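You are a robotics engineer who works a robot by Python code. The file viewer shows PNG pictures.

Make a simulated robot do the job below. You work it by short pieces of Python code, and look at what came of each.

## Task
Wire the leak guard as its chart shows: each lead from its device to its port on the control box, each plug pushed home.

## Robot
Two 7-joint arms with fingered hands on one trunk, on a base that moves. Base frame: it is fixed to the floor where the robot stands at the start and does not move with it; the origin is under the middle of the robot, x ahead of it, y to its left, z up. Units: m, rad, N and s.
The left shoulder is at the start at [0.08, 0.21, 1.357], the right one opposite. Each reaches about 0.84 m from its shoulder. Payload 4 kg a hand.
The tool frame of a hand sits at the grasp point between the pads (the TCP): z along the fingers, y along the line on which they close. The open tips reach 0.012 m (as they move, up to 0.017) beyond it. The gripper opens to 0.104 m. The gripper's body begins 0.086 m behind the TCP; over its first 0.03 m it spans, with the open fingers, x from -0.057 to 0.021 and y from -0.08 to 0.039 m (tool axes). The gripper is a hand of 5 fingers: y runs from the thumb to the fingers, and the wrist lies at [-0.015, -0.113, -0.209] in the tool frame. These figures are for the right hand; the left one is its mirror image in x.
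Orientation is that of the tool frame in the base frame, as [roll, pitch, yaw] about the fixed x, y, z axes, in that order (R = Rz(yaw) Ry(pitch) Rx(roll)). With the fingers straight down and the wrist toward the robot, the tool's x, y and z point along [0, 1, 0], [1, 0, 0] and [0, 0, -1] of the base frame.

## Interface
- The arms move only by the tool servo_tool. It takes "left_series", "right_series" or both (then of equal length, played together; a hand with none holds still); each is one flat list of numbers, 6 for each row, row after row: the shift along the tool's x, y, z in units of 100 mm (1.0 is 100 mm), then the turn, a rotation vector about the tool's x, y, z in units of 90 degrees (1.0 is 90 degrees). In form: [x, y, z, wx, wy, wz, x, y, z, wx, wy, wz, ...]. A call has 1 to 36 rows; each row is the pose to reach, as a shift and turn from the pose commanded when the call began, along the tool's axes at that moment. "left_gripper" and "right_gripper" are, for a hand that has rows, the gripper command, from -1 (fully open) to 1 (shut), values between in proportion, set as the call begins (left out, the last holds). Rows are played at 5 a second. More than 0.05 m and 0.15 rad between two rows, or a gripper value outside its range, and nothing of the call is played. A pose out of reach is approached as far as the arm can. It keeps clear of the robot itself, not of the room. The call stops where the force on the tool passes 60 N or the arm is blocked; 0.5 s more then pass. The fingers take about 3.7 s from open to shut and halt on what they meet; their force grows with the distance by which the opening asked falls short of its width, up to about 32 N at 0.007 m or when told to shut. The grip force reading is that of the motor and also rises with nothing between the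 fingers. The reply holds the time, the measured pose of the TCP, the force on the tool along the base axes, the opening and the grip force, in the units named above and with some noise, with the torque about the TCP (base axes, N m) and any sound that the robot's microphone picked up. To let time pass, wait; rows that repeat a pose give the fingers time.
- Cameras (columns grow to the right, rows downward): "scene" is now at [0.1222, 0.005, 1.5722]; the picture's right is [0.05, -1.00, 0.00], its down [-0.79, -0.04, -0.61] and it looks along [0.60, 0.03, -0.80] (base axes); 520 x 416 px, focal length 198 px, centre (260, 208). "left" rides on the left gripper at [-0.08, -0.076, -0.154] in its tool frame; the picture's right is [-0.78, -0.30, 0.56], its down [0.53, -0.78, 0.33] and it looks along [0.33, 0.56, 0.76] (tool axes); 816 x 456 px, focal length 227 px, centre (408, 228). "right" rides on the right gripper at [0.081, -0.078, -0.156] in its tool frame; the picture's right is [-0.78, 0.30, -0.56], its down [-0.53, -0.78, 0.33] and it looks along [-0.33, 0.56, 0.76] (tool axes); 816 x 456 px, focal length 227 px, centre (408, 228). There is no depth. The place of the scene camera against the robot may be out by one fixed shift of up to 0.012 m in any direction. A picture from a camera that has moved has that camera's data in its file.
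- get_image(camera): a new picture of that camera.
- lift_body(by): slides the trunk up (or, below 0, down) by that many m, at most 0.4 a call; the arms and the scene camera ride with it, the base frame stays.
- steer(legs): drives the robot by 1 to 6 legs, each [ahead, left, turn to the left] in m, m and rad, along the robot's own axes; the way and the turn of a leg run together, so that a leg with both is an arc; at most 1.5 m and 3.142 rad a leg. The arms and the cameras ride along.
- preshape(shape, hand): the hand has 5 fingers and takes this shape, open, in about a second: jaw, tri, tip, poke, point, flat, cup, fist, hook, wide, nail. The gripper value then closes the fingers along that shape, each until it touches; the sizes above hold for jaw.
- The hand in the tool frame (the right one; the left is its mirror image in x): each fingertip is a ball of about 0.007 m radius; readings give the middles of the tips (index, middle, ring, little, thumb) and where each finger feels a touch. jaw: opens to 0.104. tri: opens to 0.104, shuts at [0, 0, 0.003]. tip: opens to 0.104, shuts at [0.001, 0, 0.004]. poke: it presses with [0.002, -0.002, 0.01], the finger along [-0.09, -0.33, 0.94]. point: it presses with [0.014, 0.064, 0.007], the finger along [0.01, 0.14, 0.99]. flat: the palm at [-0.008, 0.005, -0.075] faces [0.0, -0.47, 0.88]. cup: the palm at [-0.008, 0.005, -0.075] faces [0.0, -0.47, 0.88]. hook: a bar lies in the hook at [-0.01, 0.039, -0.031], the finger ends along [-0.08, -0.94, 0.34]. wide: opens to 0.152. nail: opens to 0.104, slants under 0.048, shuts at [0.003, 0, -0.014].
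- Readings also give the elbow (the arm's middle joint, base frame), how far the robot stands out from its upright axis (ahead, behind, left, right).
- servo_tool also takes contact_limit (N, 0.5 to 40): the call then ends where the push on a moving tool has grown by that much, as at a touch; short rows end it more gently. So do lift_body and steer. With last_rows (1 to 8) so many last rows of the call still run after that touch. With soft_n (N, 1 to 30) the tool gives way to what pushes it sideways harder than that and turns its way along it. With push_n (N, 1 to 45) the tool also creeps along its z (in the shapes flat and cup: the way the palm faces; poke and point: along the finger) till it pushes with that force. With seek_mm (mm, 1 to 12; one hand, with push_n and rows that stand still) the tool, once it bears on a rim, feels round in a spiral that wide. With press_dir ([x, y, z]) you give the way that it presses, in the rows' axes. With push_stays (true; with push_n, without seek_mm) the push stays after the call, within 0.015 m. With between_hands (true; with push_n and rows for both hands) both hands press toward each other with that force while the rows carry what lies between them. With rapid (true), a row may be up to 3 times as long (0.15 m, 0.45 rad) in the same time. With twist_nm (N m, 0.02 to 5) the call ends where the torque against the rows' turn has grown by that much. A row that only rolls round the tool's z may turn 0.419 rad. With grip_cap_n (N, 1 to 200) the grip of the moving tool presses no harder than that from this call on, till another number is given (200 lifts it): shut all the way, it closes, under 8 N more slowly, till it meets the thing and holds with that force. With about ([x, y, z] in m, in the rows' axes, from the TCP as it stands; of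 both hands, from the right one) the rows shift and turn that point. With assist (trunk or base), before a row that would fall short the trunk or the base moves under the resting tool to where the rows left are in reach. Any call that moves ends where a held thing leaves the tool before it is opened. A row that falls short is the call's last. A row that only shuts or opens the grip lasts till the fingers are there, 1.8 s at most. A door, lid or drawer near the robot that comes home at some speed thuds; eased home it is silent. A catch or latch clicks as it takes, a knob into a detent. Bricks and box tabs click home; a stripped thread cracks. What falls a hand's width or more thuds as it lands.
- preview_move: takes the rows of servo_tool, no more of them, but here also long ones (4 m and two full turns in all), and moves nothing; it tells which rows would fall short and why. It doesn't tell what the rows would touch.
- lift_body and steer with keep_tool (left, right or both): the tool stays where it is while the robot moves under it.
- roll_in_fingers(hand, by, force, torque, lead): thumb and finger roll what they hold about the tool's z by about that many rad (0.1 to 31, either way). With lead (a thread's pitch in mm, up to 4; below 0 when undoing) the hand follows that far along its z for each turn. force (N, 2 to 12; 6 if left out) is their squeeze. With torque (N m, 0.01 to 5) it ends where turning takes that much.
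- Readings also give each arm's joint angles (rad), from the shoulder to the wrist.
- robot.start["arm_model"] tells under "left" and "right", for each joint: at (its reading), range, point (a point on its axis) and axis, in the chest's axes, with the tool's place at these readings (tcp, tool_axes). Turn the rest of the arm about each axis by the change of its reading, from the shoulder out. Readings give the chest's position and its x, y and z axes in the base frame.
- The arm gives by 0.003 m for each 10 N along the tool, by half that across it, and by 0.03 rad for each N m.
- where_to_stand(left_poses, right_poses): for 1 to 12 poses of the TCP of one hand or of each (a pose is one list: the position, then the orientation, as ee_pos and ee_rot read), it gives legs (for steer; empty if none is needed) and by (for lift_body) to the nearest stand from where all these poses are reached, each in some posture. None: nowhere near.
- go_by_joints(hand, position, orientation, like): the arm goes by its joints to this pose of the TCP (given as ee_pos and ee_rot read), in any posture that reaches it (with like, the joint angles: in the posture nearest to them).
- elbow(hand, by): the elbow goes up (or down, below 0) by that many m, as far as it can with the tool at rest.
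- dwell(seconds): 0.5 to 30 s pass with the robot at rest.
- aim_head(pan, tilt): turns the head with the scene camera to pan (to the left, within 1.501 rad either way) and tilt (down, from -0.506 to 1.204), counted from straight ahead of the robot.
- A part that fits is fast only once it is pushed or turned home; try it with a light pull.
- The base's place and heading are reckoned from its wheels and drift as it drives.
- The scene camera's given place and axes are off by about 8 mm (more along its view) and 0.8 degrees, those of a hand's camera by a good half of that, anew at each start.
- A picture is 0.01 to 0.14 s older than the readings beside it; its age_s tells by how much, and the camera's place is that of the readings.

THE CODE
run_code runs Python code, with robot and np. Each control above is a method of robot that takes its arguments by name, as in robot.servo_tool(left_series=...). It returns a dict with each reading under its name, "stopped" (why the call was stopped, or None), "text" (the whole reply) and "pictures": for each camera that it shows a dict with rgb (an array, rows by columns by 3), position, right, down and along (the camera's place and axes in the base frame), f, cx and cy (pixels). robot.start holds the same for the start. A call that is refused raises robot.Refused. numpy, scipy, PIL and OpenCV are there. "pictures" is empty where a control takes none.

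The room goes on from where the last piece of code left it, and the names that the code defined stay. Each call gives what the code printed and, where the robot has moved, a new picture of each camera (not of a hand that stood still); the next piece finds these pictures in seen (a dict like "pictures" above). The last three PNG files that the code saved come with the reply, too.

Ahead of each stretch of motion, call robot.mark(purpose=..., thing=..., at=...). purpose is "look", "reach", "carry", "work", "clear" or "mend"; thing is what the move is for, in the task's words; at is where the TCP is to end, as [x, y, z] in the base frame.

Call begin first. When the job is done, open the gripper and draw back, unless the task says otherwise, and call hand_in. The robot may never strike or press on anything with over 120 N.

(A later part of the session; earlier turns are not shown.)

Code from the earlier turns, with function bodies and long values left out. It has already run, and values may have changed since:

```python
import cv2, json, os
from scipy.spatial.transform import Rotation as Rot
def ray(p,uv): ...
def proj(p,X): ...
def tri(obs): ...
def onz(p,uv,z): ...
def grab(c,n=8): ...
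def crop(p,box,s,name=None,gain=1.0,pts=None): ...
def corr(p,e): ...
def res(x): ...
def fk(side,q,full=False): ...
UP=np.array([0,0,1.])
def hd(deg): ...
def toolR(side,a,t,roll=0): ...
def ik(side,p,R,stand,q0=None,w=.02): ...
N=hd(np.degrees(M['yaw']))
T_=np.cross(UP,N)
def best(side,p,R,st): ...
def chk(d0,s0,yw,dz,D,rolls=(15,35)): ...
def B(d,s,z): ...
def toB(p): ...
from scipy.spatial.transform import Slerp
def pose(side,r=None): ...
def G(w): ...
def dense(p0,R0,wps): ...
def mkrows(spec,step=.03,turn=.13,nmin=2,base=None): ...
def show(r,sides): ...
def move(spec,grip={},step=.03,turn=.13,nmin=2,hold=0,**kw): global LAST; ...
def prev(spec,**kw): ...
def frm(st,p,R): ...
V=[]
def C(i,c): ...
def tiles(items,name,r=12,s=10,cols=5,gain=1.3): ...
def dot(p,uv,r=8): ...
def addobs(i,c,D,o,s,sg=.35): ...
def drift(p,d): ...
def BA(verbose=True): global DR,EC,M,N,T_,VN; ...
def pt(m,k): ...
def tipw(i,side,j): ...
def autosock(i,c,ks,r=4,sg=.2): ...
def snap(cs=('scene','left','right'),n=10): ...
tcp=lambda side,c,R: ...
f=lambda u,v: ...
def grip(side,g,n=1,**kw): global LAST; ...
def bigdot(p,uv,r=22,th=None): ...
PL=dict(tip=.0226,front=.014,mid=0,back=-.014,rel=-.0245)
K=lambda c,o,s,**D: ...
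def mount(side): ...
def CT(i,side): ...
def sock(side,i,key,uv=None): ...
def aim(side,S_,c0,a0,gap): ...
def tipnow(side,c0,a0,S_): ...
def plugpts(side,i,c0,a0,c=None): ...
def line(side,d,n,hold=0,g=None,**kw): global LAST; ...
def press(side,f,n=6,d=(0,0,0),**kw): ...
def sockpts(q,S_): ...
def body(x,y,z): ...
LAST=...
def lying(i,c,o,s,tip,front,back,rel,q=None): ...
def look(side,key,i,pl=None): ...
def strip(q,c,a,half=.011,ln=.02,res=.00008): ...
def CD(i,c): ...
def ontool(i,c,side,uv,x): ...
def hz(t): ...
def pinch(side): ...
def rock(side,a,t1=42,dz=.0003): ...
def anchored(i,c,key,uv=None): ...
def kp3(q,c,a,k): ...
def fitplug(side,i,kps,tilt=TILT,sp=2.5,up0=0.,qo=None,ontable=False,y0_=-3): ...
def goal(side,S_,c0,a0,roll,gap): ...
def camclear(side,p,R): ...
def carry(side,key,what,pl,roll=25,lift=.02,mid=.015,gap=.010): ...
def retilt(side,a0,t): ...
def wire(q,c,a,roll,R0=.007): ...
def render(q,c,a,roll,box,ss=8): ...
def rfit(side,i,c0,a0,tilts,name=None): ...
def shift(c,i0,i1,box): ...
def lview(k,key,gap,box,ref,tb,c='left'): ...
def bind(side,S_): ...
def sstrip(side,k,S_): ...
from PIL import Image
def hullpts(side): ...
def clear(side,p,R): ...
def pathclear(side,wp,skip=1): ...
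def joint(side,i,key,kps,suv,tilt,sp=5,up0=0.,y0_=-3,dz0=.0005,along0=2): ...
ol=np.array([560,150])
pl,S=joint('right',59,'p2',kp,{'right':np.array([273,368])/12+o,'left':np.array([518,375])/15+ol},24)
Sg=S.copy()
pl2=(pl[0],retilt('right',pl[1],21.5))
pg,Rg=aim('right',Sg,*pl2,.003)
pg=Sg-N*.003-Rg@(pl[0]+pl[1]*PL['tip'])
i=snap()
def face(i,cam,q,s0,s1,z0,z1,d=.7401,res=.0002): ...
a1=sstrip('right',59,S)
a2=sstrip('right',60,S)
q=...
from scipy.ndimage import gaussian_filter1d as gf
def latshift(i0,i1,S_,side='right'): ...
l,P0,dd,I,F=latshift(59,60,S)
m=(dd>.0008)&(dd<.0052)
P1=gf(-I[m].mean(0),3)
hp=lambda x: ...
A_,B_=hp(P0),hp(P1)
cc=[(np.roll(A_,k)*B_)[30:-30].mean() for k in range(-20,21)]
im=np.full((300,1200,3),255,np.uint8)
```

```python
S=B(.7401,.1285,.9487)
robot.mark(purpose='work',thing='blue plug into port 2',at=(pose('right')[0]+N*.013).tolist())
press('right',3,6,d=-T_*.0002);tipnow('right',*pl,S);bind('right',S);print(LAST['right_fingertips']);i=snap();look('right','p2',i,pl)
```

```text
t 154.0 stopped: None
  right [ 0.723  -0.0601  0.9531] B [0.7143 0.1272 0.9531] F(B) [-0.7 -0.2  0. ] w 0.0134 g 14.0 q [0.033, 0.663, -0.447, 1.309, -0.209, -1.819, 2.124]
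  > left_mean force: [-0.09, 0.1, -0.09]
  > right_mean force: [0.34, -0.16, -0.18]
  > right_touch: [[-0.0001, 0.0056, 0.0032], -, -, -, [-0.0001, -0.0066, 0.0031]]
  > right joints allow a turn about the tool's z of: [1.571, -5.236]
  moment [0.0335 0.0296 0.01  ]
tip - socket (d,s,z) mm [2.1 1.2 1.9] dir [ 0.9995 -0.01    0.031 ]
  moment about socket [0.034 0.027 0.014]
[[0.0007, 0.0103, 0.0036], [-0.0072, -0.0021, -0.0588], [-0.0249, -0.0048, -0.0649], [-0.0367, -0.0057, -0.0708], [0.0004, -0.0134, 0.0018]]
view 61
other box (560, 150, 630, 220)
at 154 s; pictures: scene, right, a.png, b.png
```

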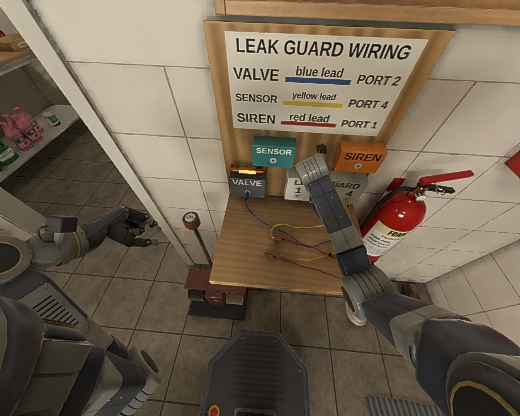

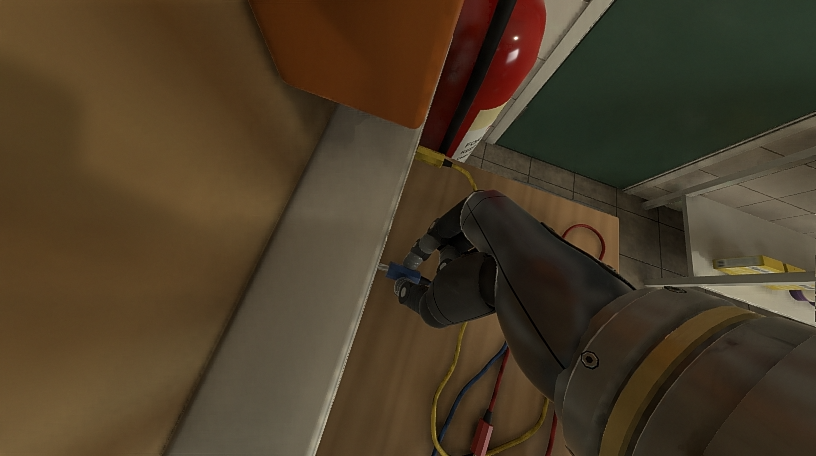

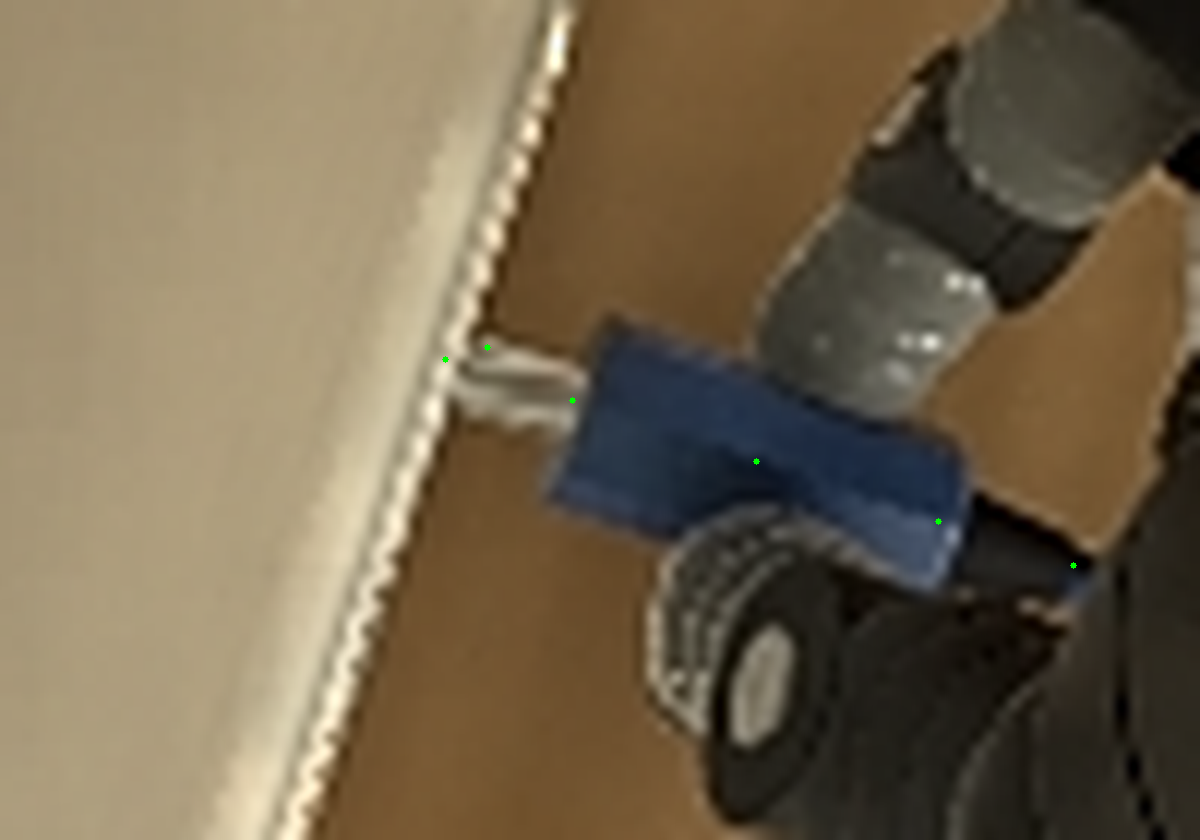

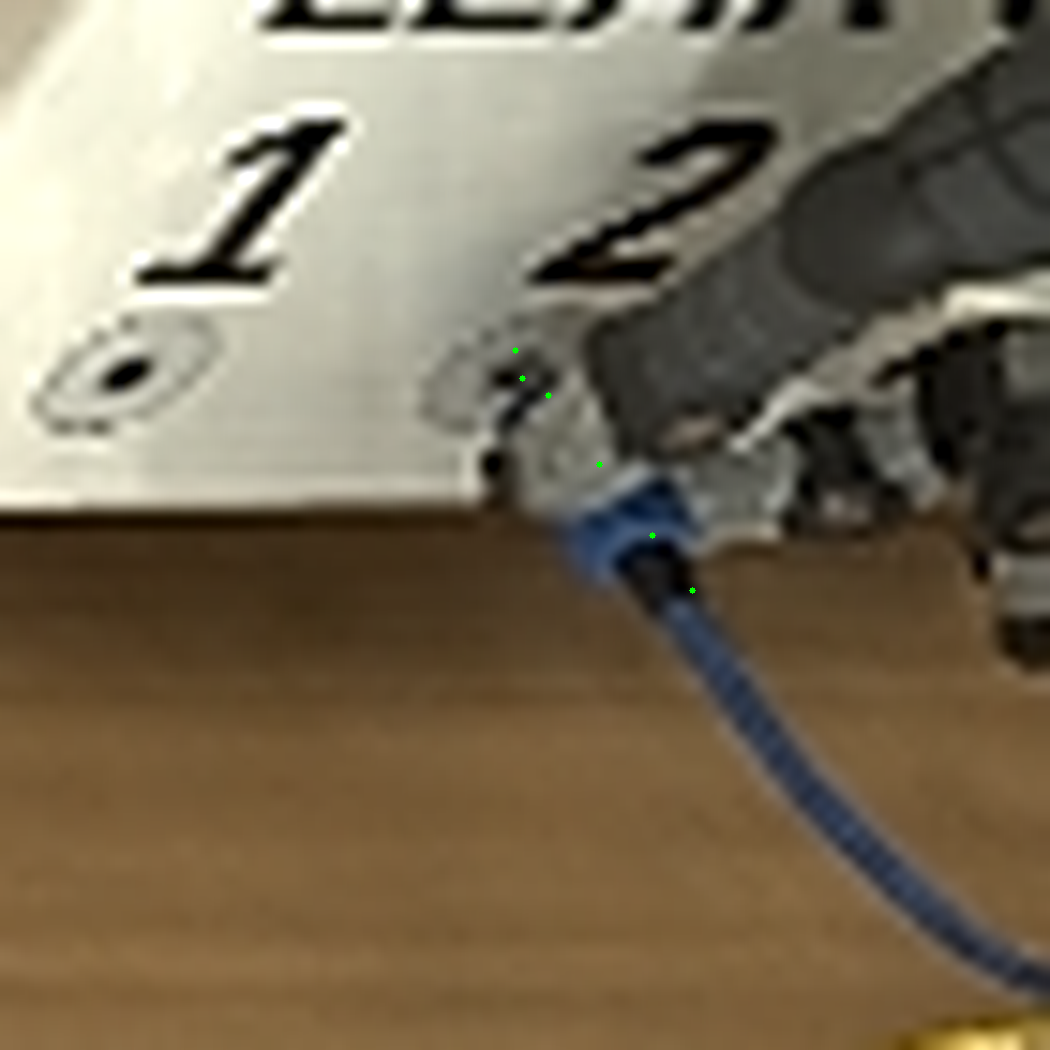

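```python
press('right',4,8);tipnow('right',*pl,S);bind('right',S);print(LAST['right_fingertips']);i=snap();look('right','p2',i,pl)
```

```text
t 155.8 stopped: None
  right [ 0.7253 -0.0617  0.9515] B [0.7169 0.1263 0.9515] F(B) [-3.8  0.1 -1.2] w 0.0133 g 14.0 q [0.03, 0.672, -0.443, 1.295, -0.208, -1.815, 2.126]
  > left_mean force: [0.08, 0.01, 0.37]
  > right_mean force: [-2.25, 0.2, -0.85]
  > right_touch: [[-0.0005, 0.0056, 0.0022], -, -, -, [-0.0004, -0.0075, 0.0037]]
  > right joints allow a turn about the tool's z of: [1.396, -5.061]
  moment [-0.0122  0.0071  0.01  ]
tip - socket (d,s,z) mm [4.8 0.2 0.3] dir [ 0.9995 -0.0116  0.0297]
  moment about socket [-0.01  -0.031 -0.002]
[[0.0007, 0.0103, 0.0036], [-0.0072, -0.0021, -0.0588], [-0.0249, -0.0048, -0.0649], [-0.0367, -0.0057, -0.0708], [0.0004, -0.0119, 0.002]]
view 62
other box (560, 150, 630, 220)
at 156 s; pictures: scene, a.png, b.png
```

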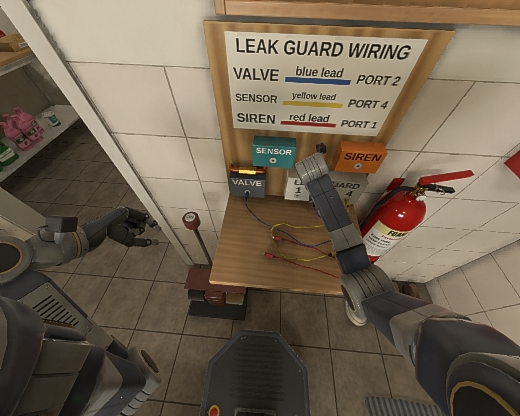

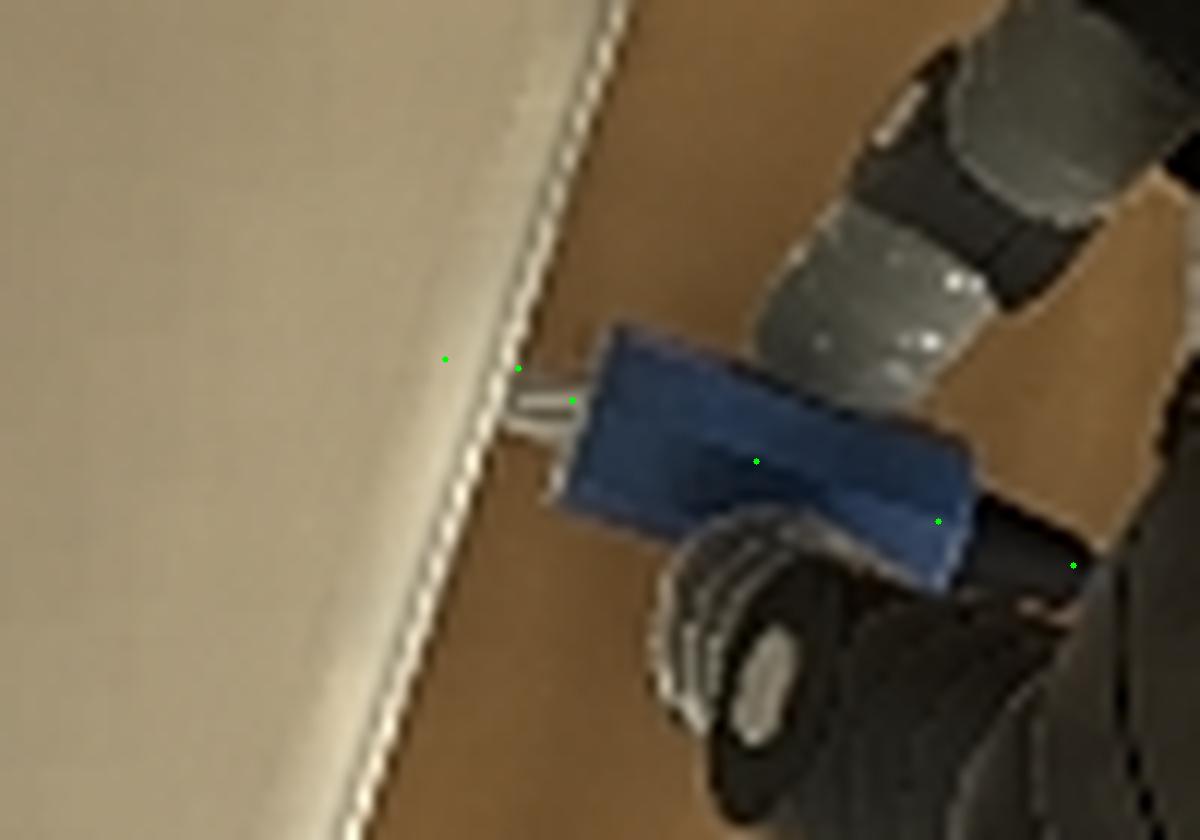

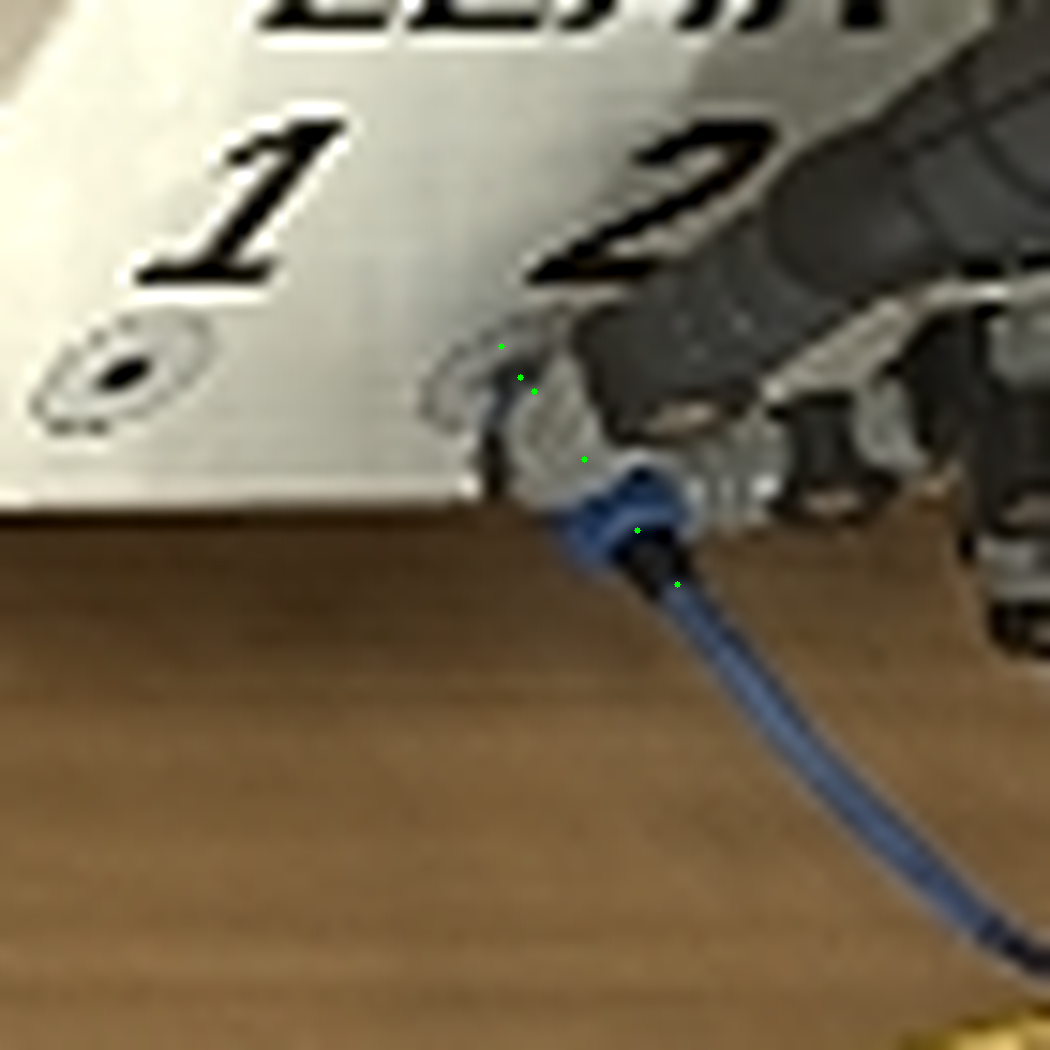

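```python
press('right',12,9,d=T_*.0005+UP*.0003);tipnow('right',*pl,S);bind('right',S);print(LAST['right_fingertips'],LAST.get('heard'));i=snap();look('right','p2',i,pl)
```

```text
t 158.1 stopped: None
  right [ 0.7326 -0.0623  0.9545] B [0.7241 0.1275 0.9545] F(B) [-7.5 -2.1  3.9] w 0.0109 g 4.6 q [0.021, 0.7, -0.436, 1.253, -0.201, -1.801, 2.124]
  > left_mean force: [0.01, -0.02, -0.13]
  > right_mean force: [-7.14, 0.76, 0.81]
  > right_touch: [[0.0008, 0.0056, 0.0062], -, -, -, [-0.0011, -0.0063, 0.0049]]
  > right joints allow a turn about the tool's z of: [1.396, -5.061]
  moment [ 0.0361  0.0199 -0.01  ]
tip - socket (d,s,z) mm [12.   1.5  3.3] dir [ 0.9995 -0.0116  0.0306]
  moment about socket [0.045 0.039 0.016]
[[0.0024, 0.0092, 0.0023], [-0.0072, -0.0021, -0.0588], [-0.0249, -0.0048, -0.0649], [-0.0365, -0.0069, -0.0699], [-0.0002, -0.0101, 0.0024]] None
view 63
other box (560, 150, 630, 220)
at 158 s; pictures: scene, right, a.png, b.png
```

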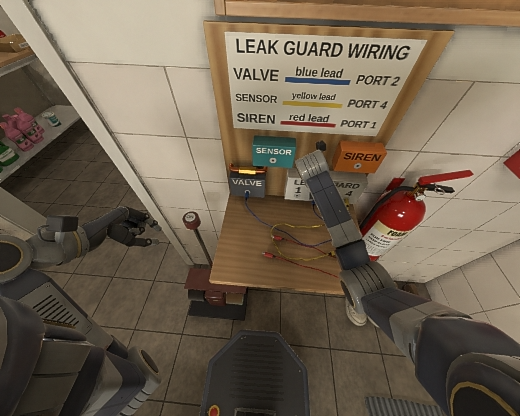

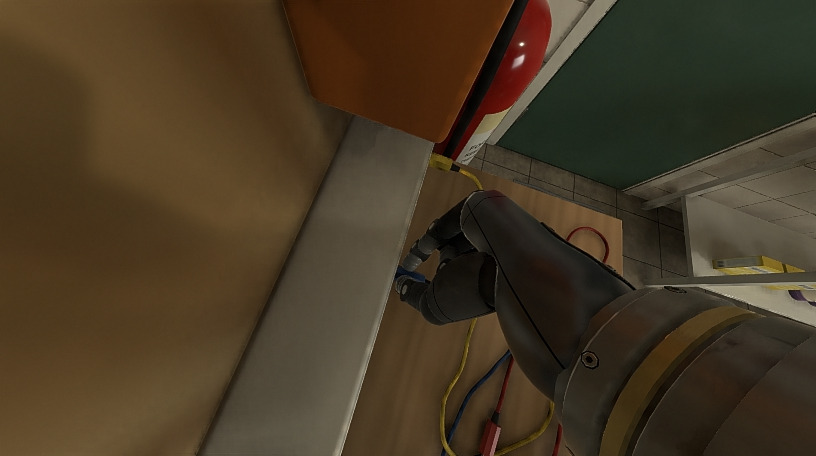

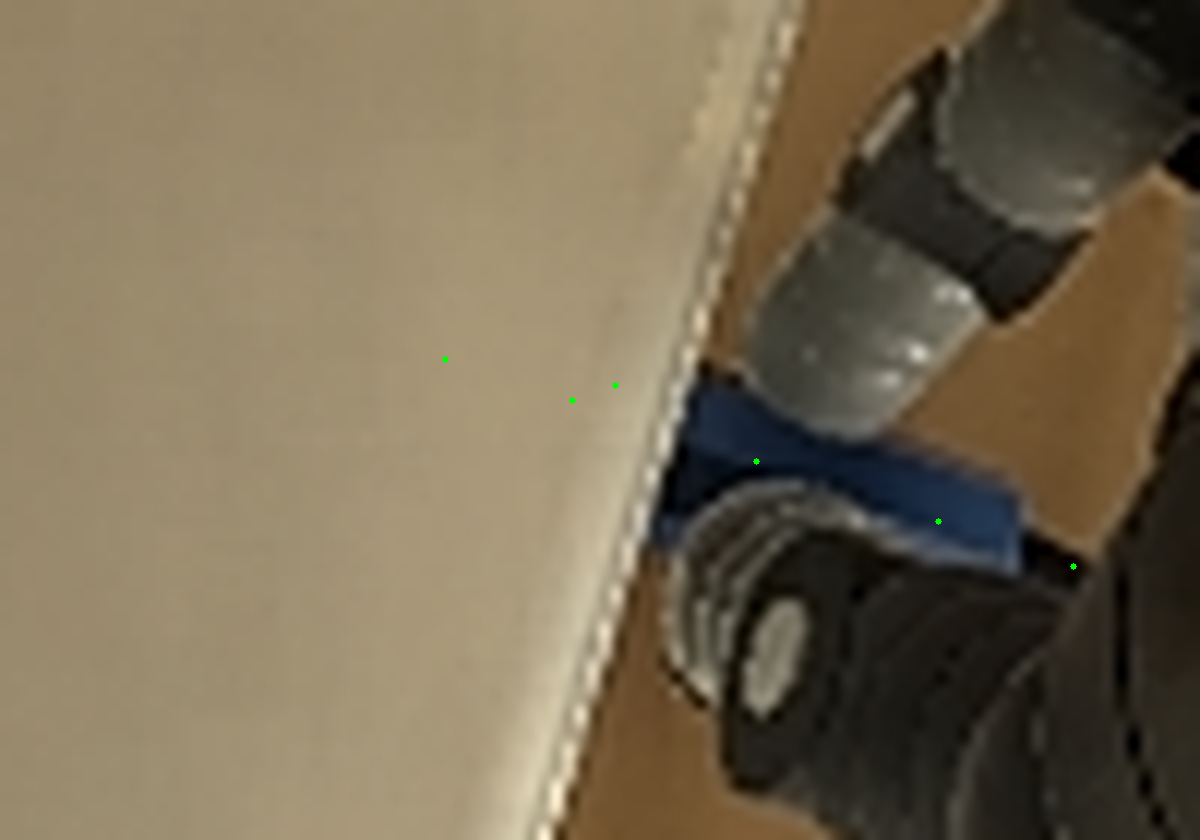

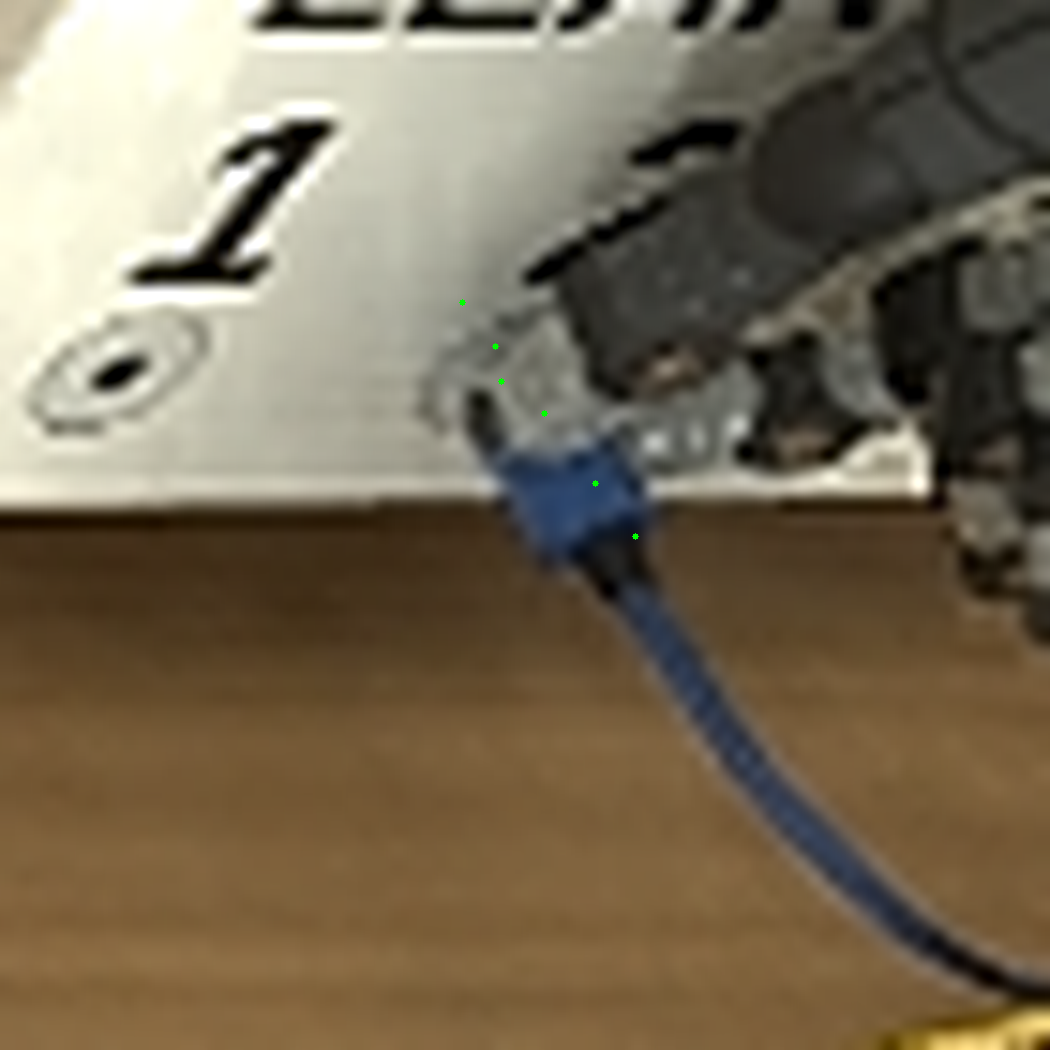

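```python
def tosleeve(side,S_,back=.040,tilt=50,roll=20,k=1300.):
    p,R=pose(side);off=-np.array(LAST[side+'_force'])/k
    Rs=toolR(side,N,tilt,roll*(1 if side=='right' else -1));ps=tcp(side,S_-N*back,Rs);Rm=Slerp([0,1],Rot.from_matrix([R,Rs]))
    robot.mark(purpose='work',thing=WHAT,at=ps.tolist())
    move({side:[(p-off-N*.0005,Rm(.02).as_matrix()),(ps-off,Rs)]},grip={side:G(.021)},step=.005,turn=.11)
    print('pinch - socket',np.round(toB(pinch(side)-S_)*1000,1))
WHAT='blue plug into port 2'
S=B(.7401,.1290,.9487)
line('right',-N*.0055+UP*.001,2,g=G(.021))
tosleeve('right',S,k=1e9)
i=snap();look('right','p2',i);Image.fromarray(sstrip('right',i,S)).save('c.png')
```

```text
t 159.0 stopped: None
  right [ 0.7305 -0.0614  0.954 ] B [0.7218 0.1279 0.954 ] F(B) [ 0.4  0.4 -0.2] w 0.0173 g 0.0 q [0.026, 0.682, -0.438, 1.283, -0.206, -1.808, 2.122]
  > right joints allow a turn about the tool's z of: [1.396, -5.061]
  moment [-0.0045 -0.0219 -0.01  ]
t 160.8 stopped: None
  right [ 0.7074 -0.0556  0.9494] B [0.698  0.1276 0.9494] F(B) [-0.8  0.3 -0.1] w 0.0241 g 0.1 q [0.093, 0.267, -0.515, 1.618, -0.55, -1.405, 2.443]
  > right joints allow a turn about the tool's z of: [3.316, -1.396]
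  err right [ 0.8  0.7 -0.8] [ 0.07  0.13 -0.07]
pinch - socket [-39.4   0.9  -0.8]
view 64
other box (560, 150, 630, 220)
at 161 s; pictures: scene, right, a.png, b.png, c.png
```

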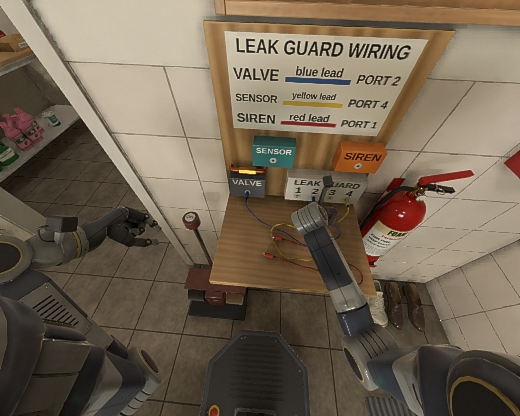

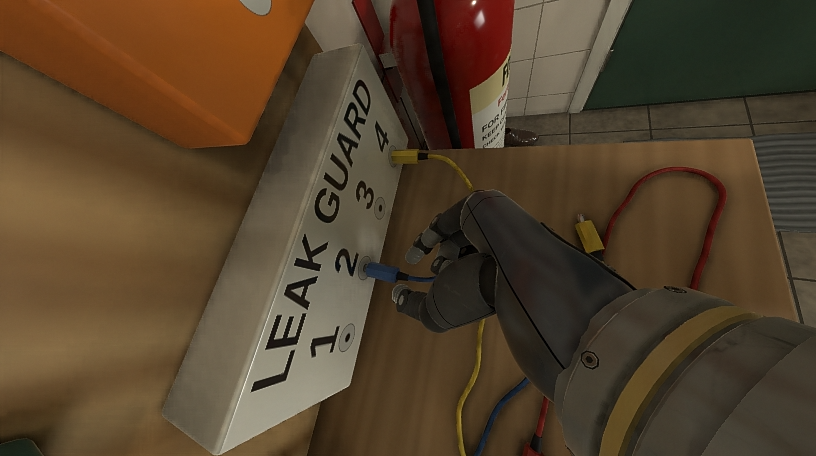

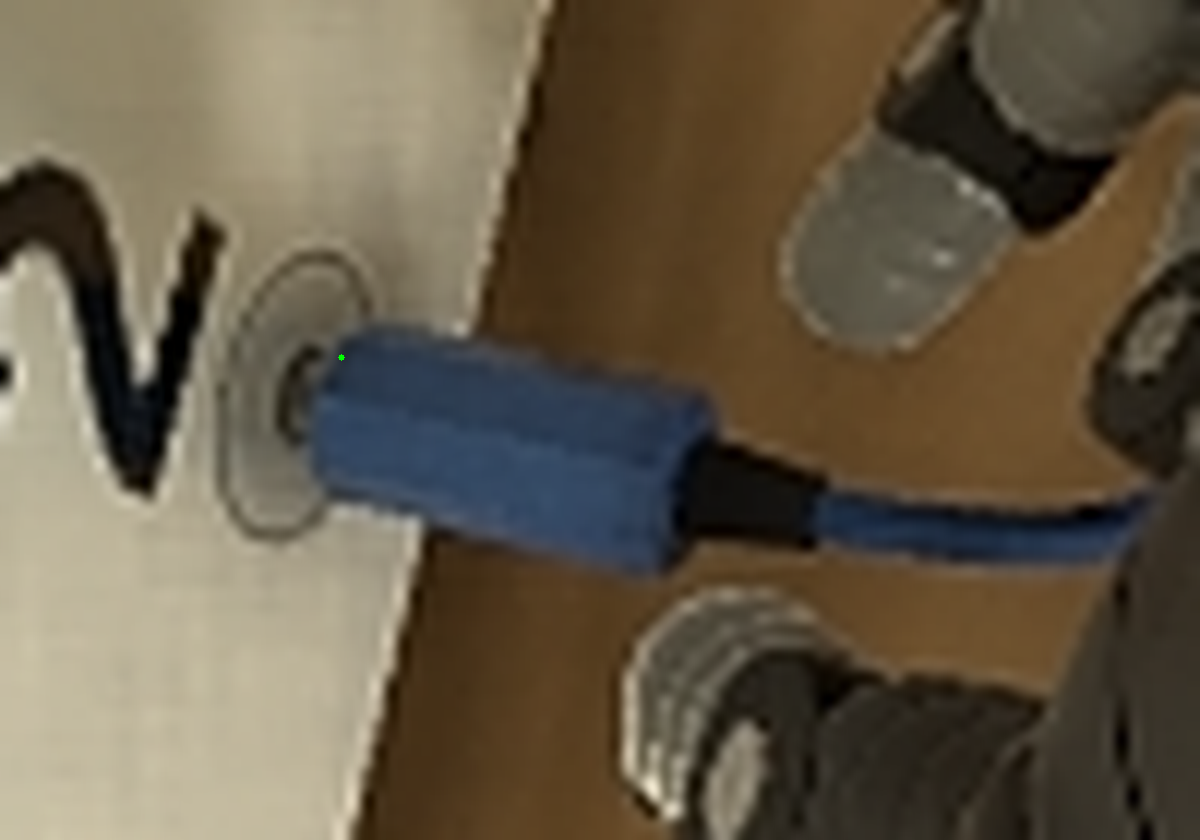

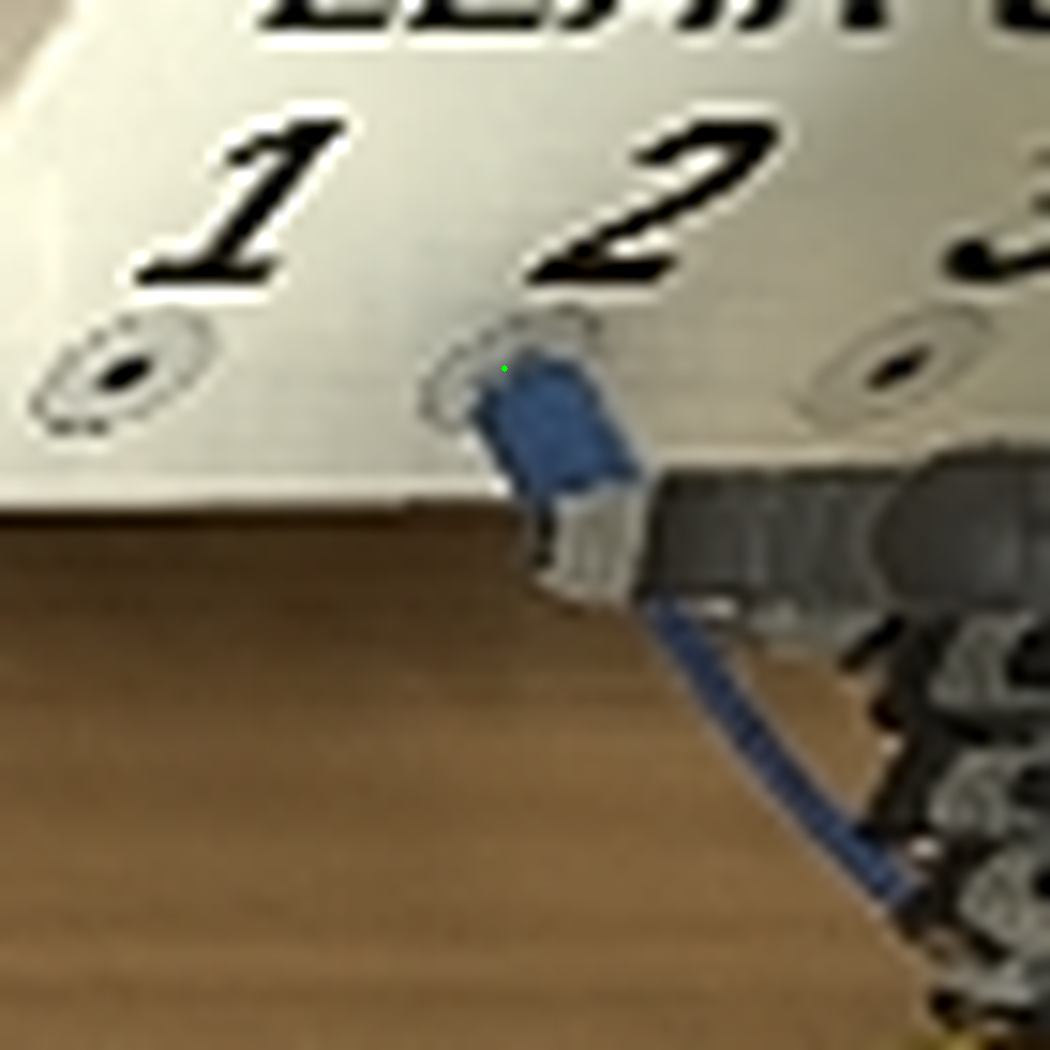

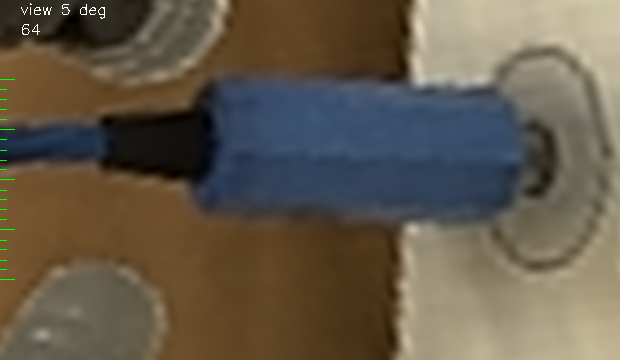

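```python
line('right',T_*.0018-UP*.0003,1,hold=4,g=1,grip_cap_n=8);print(LAST['right_fingertips']);print('pinch - socket',np.round(toB(pinch('right')-S)*1000,1));bind('right',S)
i=snap();look('right','p2',i);Image.fromarray(sstrip('right',i,S)).save('c.png')
```

```text
t 162.3 stopped: None
  right [ 0.7064 -0.0554  0.9504] B [0.697  0.1275 0.9504] F(B) [-0.7 -1.7  0.4] w 0.0 g 4.7 q [0.087, 0.269, -0.515, 1.616, -0.552, -1.41, 2.447]
  > left_mean force: [-0.13, 0.04, -0.22]
  > right_mean force: [-0.31, -0.32, 0.35]
  > right_touch: [[0.0007, 0.001, 0.0078], -, -, -, [-0.0012, -0.004, 0.0059]]
  > right joints allow a turn about the tool's z of: [3.316, -1.396]
  moment [0.0193 0.0051 0.    ]
[[0.0008, 0.0047, 0.0038], [-0.0087, -0.0042, -0.0502], [-0.0245, -0.0069, -0.058], [-0.0356, -0.0086, -0.0643], [-0.0008, -0.0094, 0.0034]]
pinch - socket [-40.4   0.9   0.2]
  moment about socket [0.022 0.021 0.074]
view 65
other box (560, 150, 630, 220)
at 162 s; pictures: scene, right, a.png, b.png, c.png
```

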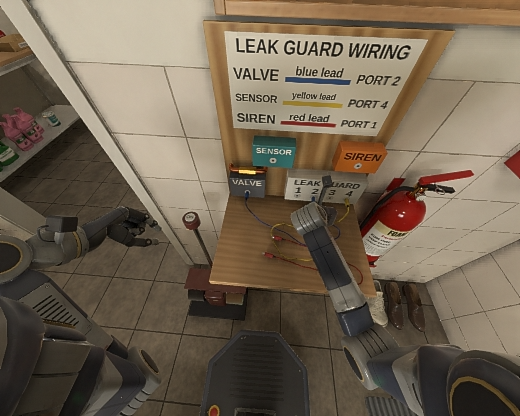

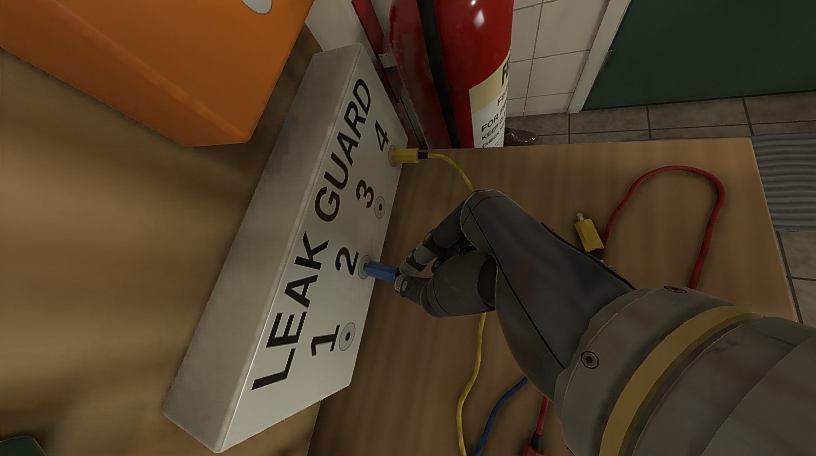

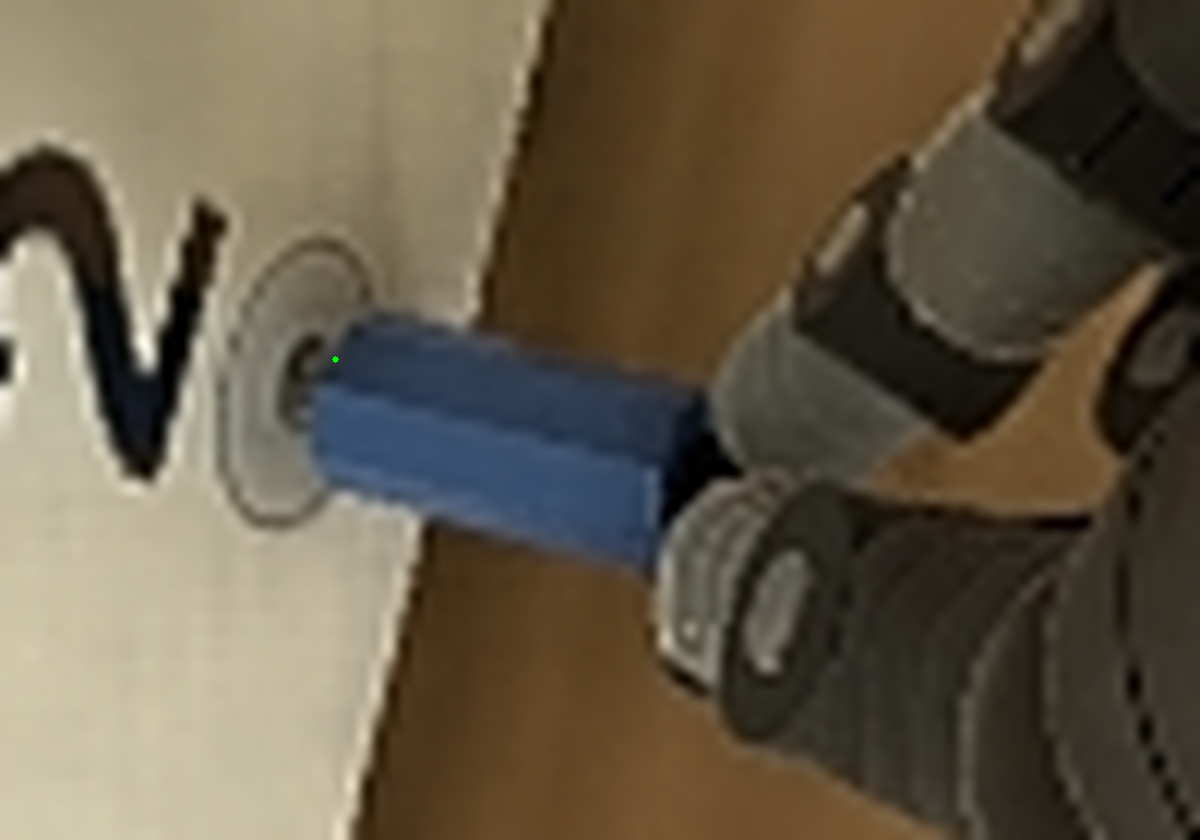

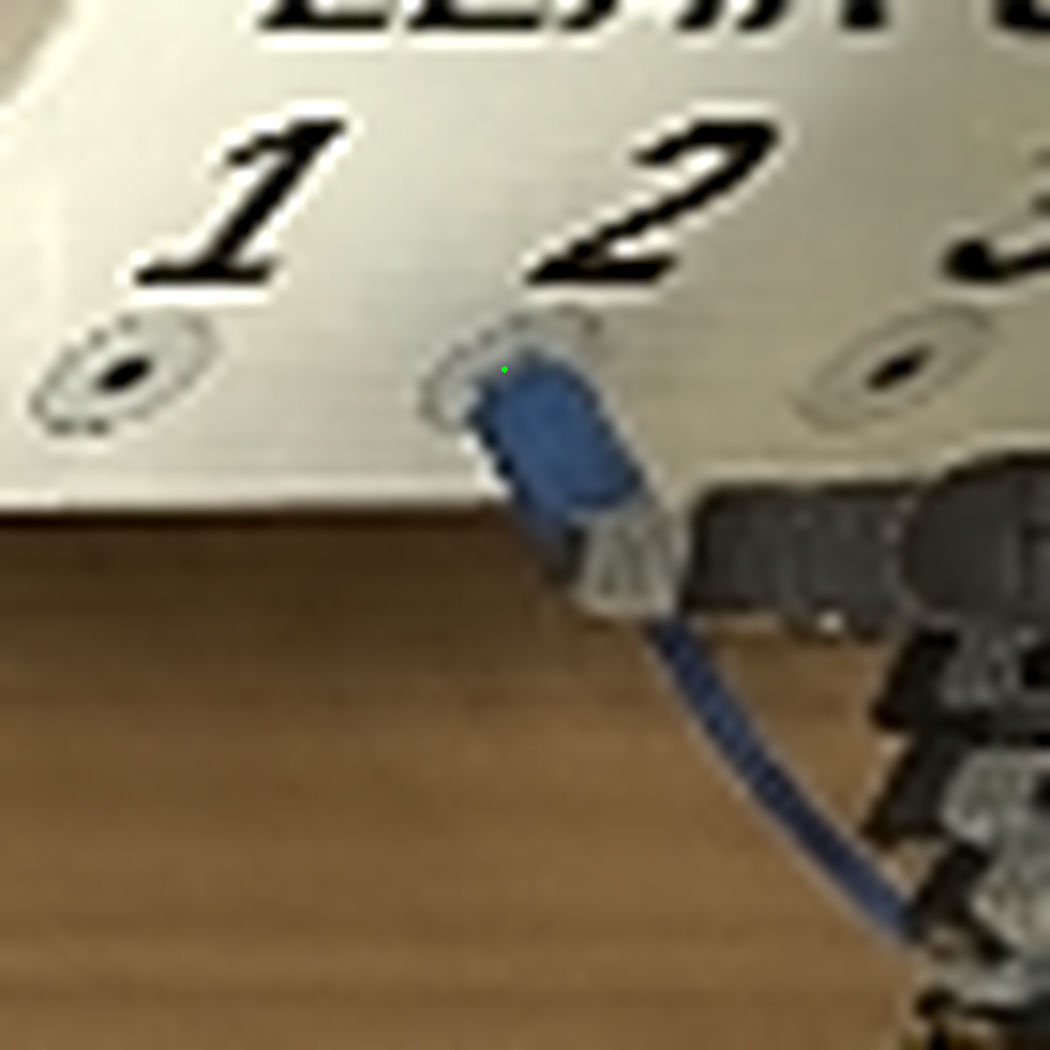

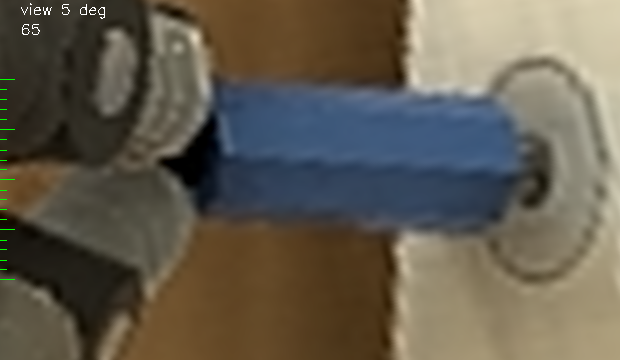

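```python
line('right',-UP*.0042-T_*.0003,2,g=G(.012))
grip('right',1,3,grip_cap_n=8);print('pinch - socket',np.round(toB(pinch('right')-S)*1000,1));bind('right',S)
line('right',UP*.004-T_*.0017+N*.001,2);print(LAST['right_fingertips']);print('pinch - socket',np.round(toB(pinch('right')-S)*1000,1));bind('right',S)
i=snap();look('right','p2',i);Image.fromarray(sstrip('right',i,S)).save('c.png')
```

```text
t 163.3 stopped: None
  right [ 0.7069 -0.0542  0.9453] B [0.6972 0.1288 0.9453] F(B) [ 0.5  0.6 -0.5] w 0.0138 g 0.1 q [0.087, 0.264, -0.515, 1.607, -0.555, -1.398, 2.454]
  > right joints allow a turn about the tool's z of: [3.316, -1.396]
  moment [0.0162 0.056  0.02  ]
t 165.0 stopped: None
  right [ 0.7069 -0.0547  0.9454] B [0.6973 0.1283 0.9454] F(B) [-0.2 -0.7  0. ] w 0.001 g 7.9 q [0.087, 0.264, -0.515, 1.607, -0.555, -1.398, 2.454]
  > left_mean force: [0.11, 0.01, 0.06]
  > right_mean force: [-0.24, -0.11, -0.03]
  > right_touch: [[0.0015, 0.0012, 0.0037], -, -, -, [0.0009, -0.0045, 0.0028]]
  > right joints allow a turn about the tool's z of: [3.316, -1.396]
[[0.0007, 0.0063, 0.0048], [-0.0085, -0.0041, -0.0559], [-0.024, -0.0069, -0.063], [-0.0357, -0.0082, -0.0675], [0.0001, -0.0099, 0.0036]]
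pinch - socket [-40.1   1.7  -4.8]
  moment about socket [ 0.01  -0.006  0.029]
t 165.9 stopped: None
  right [ 0.707  -0.056   0.9492] B [0.6977 0.1271 0.9492] F(B) [-2.8  0.1 -1.1] w 0.001 g 8.4 q [0.091, 0.267, -0.511, 1.614, -0.55, -1.405, 2.442]
  > right_touch: [[0.0021, 0.0028, 0.0043], -, -, -, [0.0011, -0.0042, 0.003]]
  > right joints allow a turn about the tool's z of: [3.316, -1.396]
  moment [-0.0187 -0.0464  0.03  ]
[[0.0007, 0.0063, 0.0048], [-0.0089, -0.0025, -0.058], [-0.0251, -0.0044, -0.0657], [-0.0359, -0.0043, -0.0707], [0.0001, -0.0099, 0.0036]]
pinch - socket [-39.7   0.4  -1. ]
  moment about socket [-0.017 -0.094  0.021]
view 66
other box (560, 150, 630, 220)
at 166 s; pictures: scene, a.png, b.png, c.png
```

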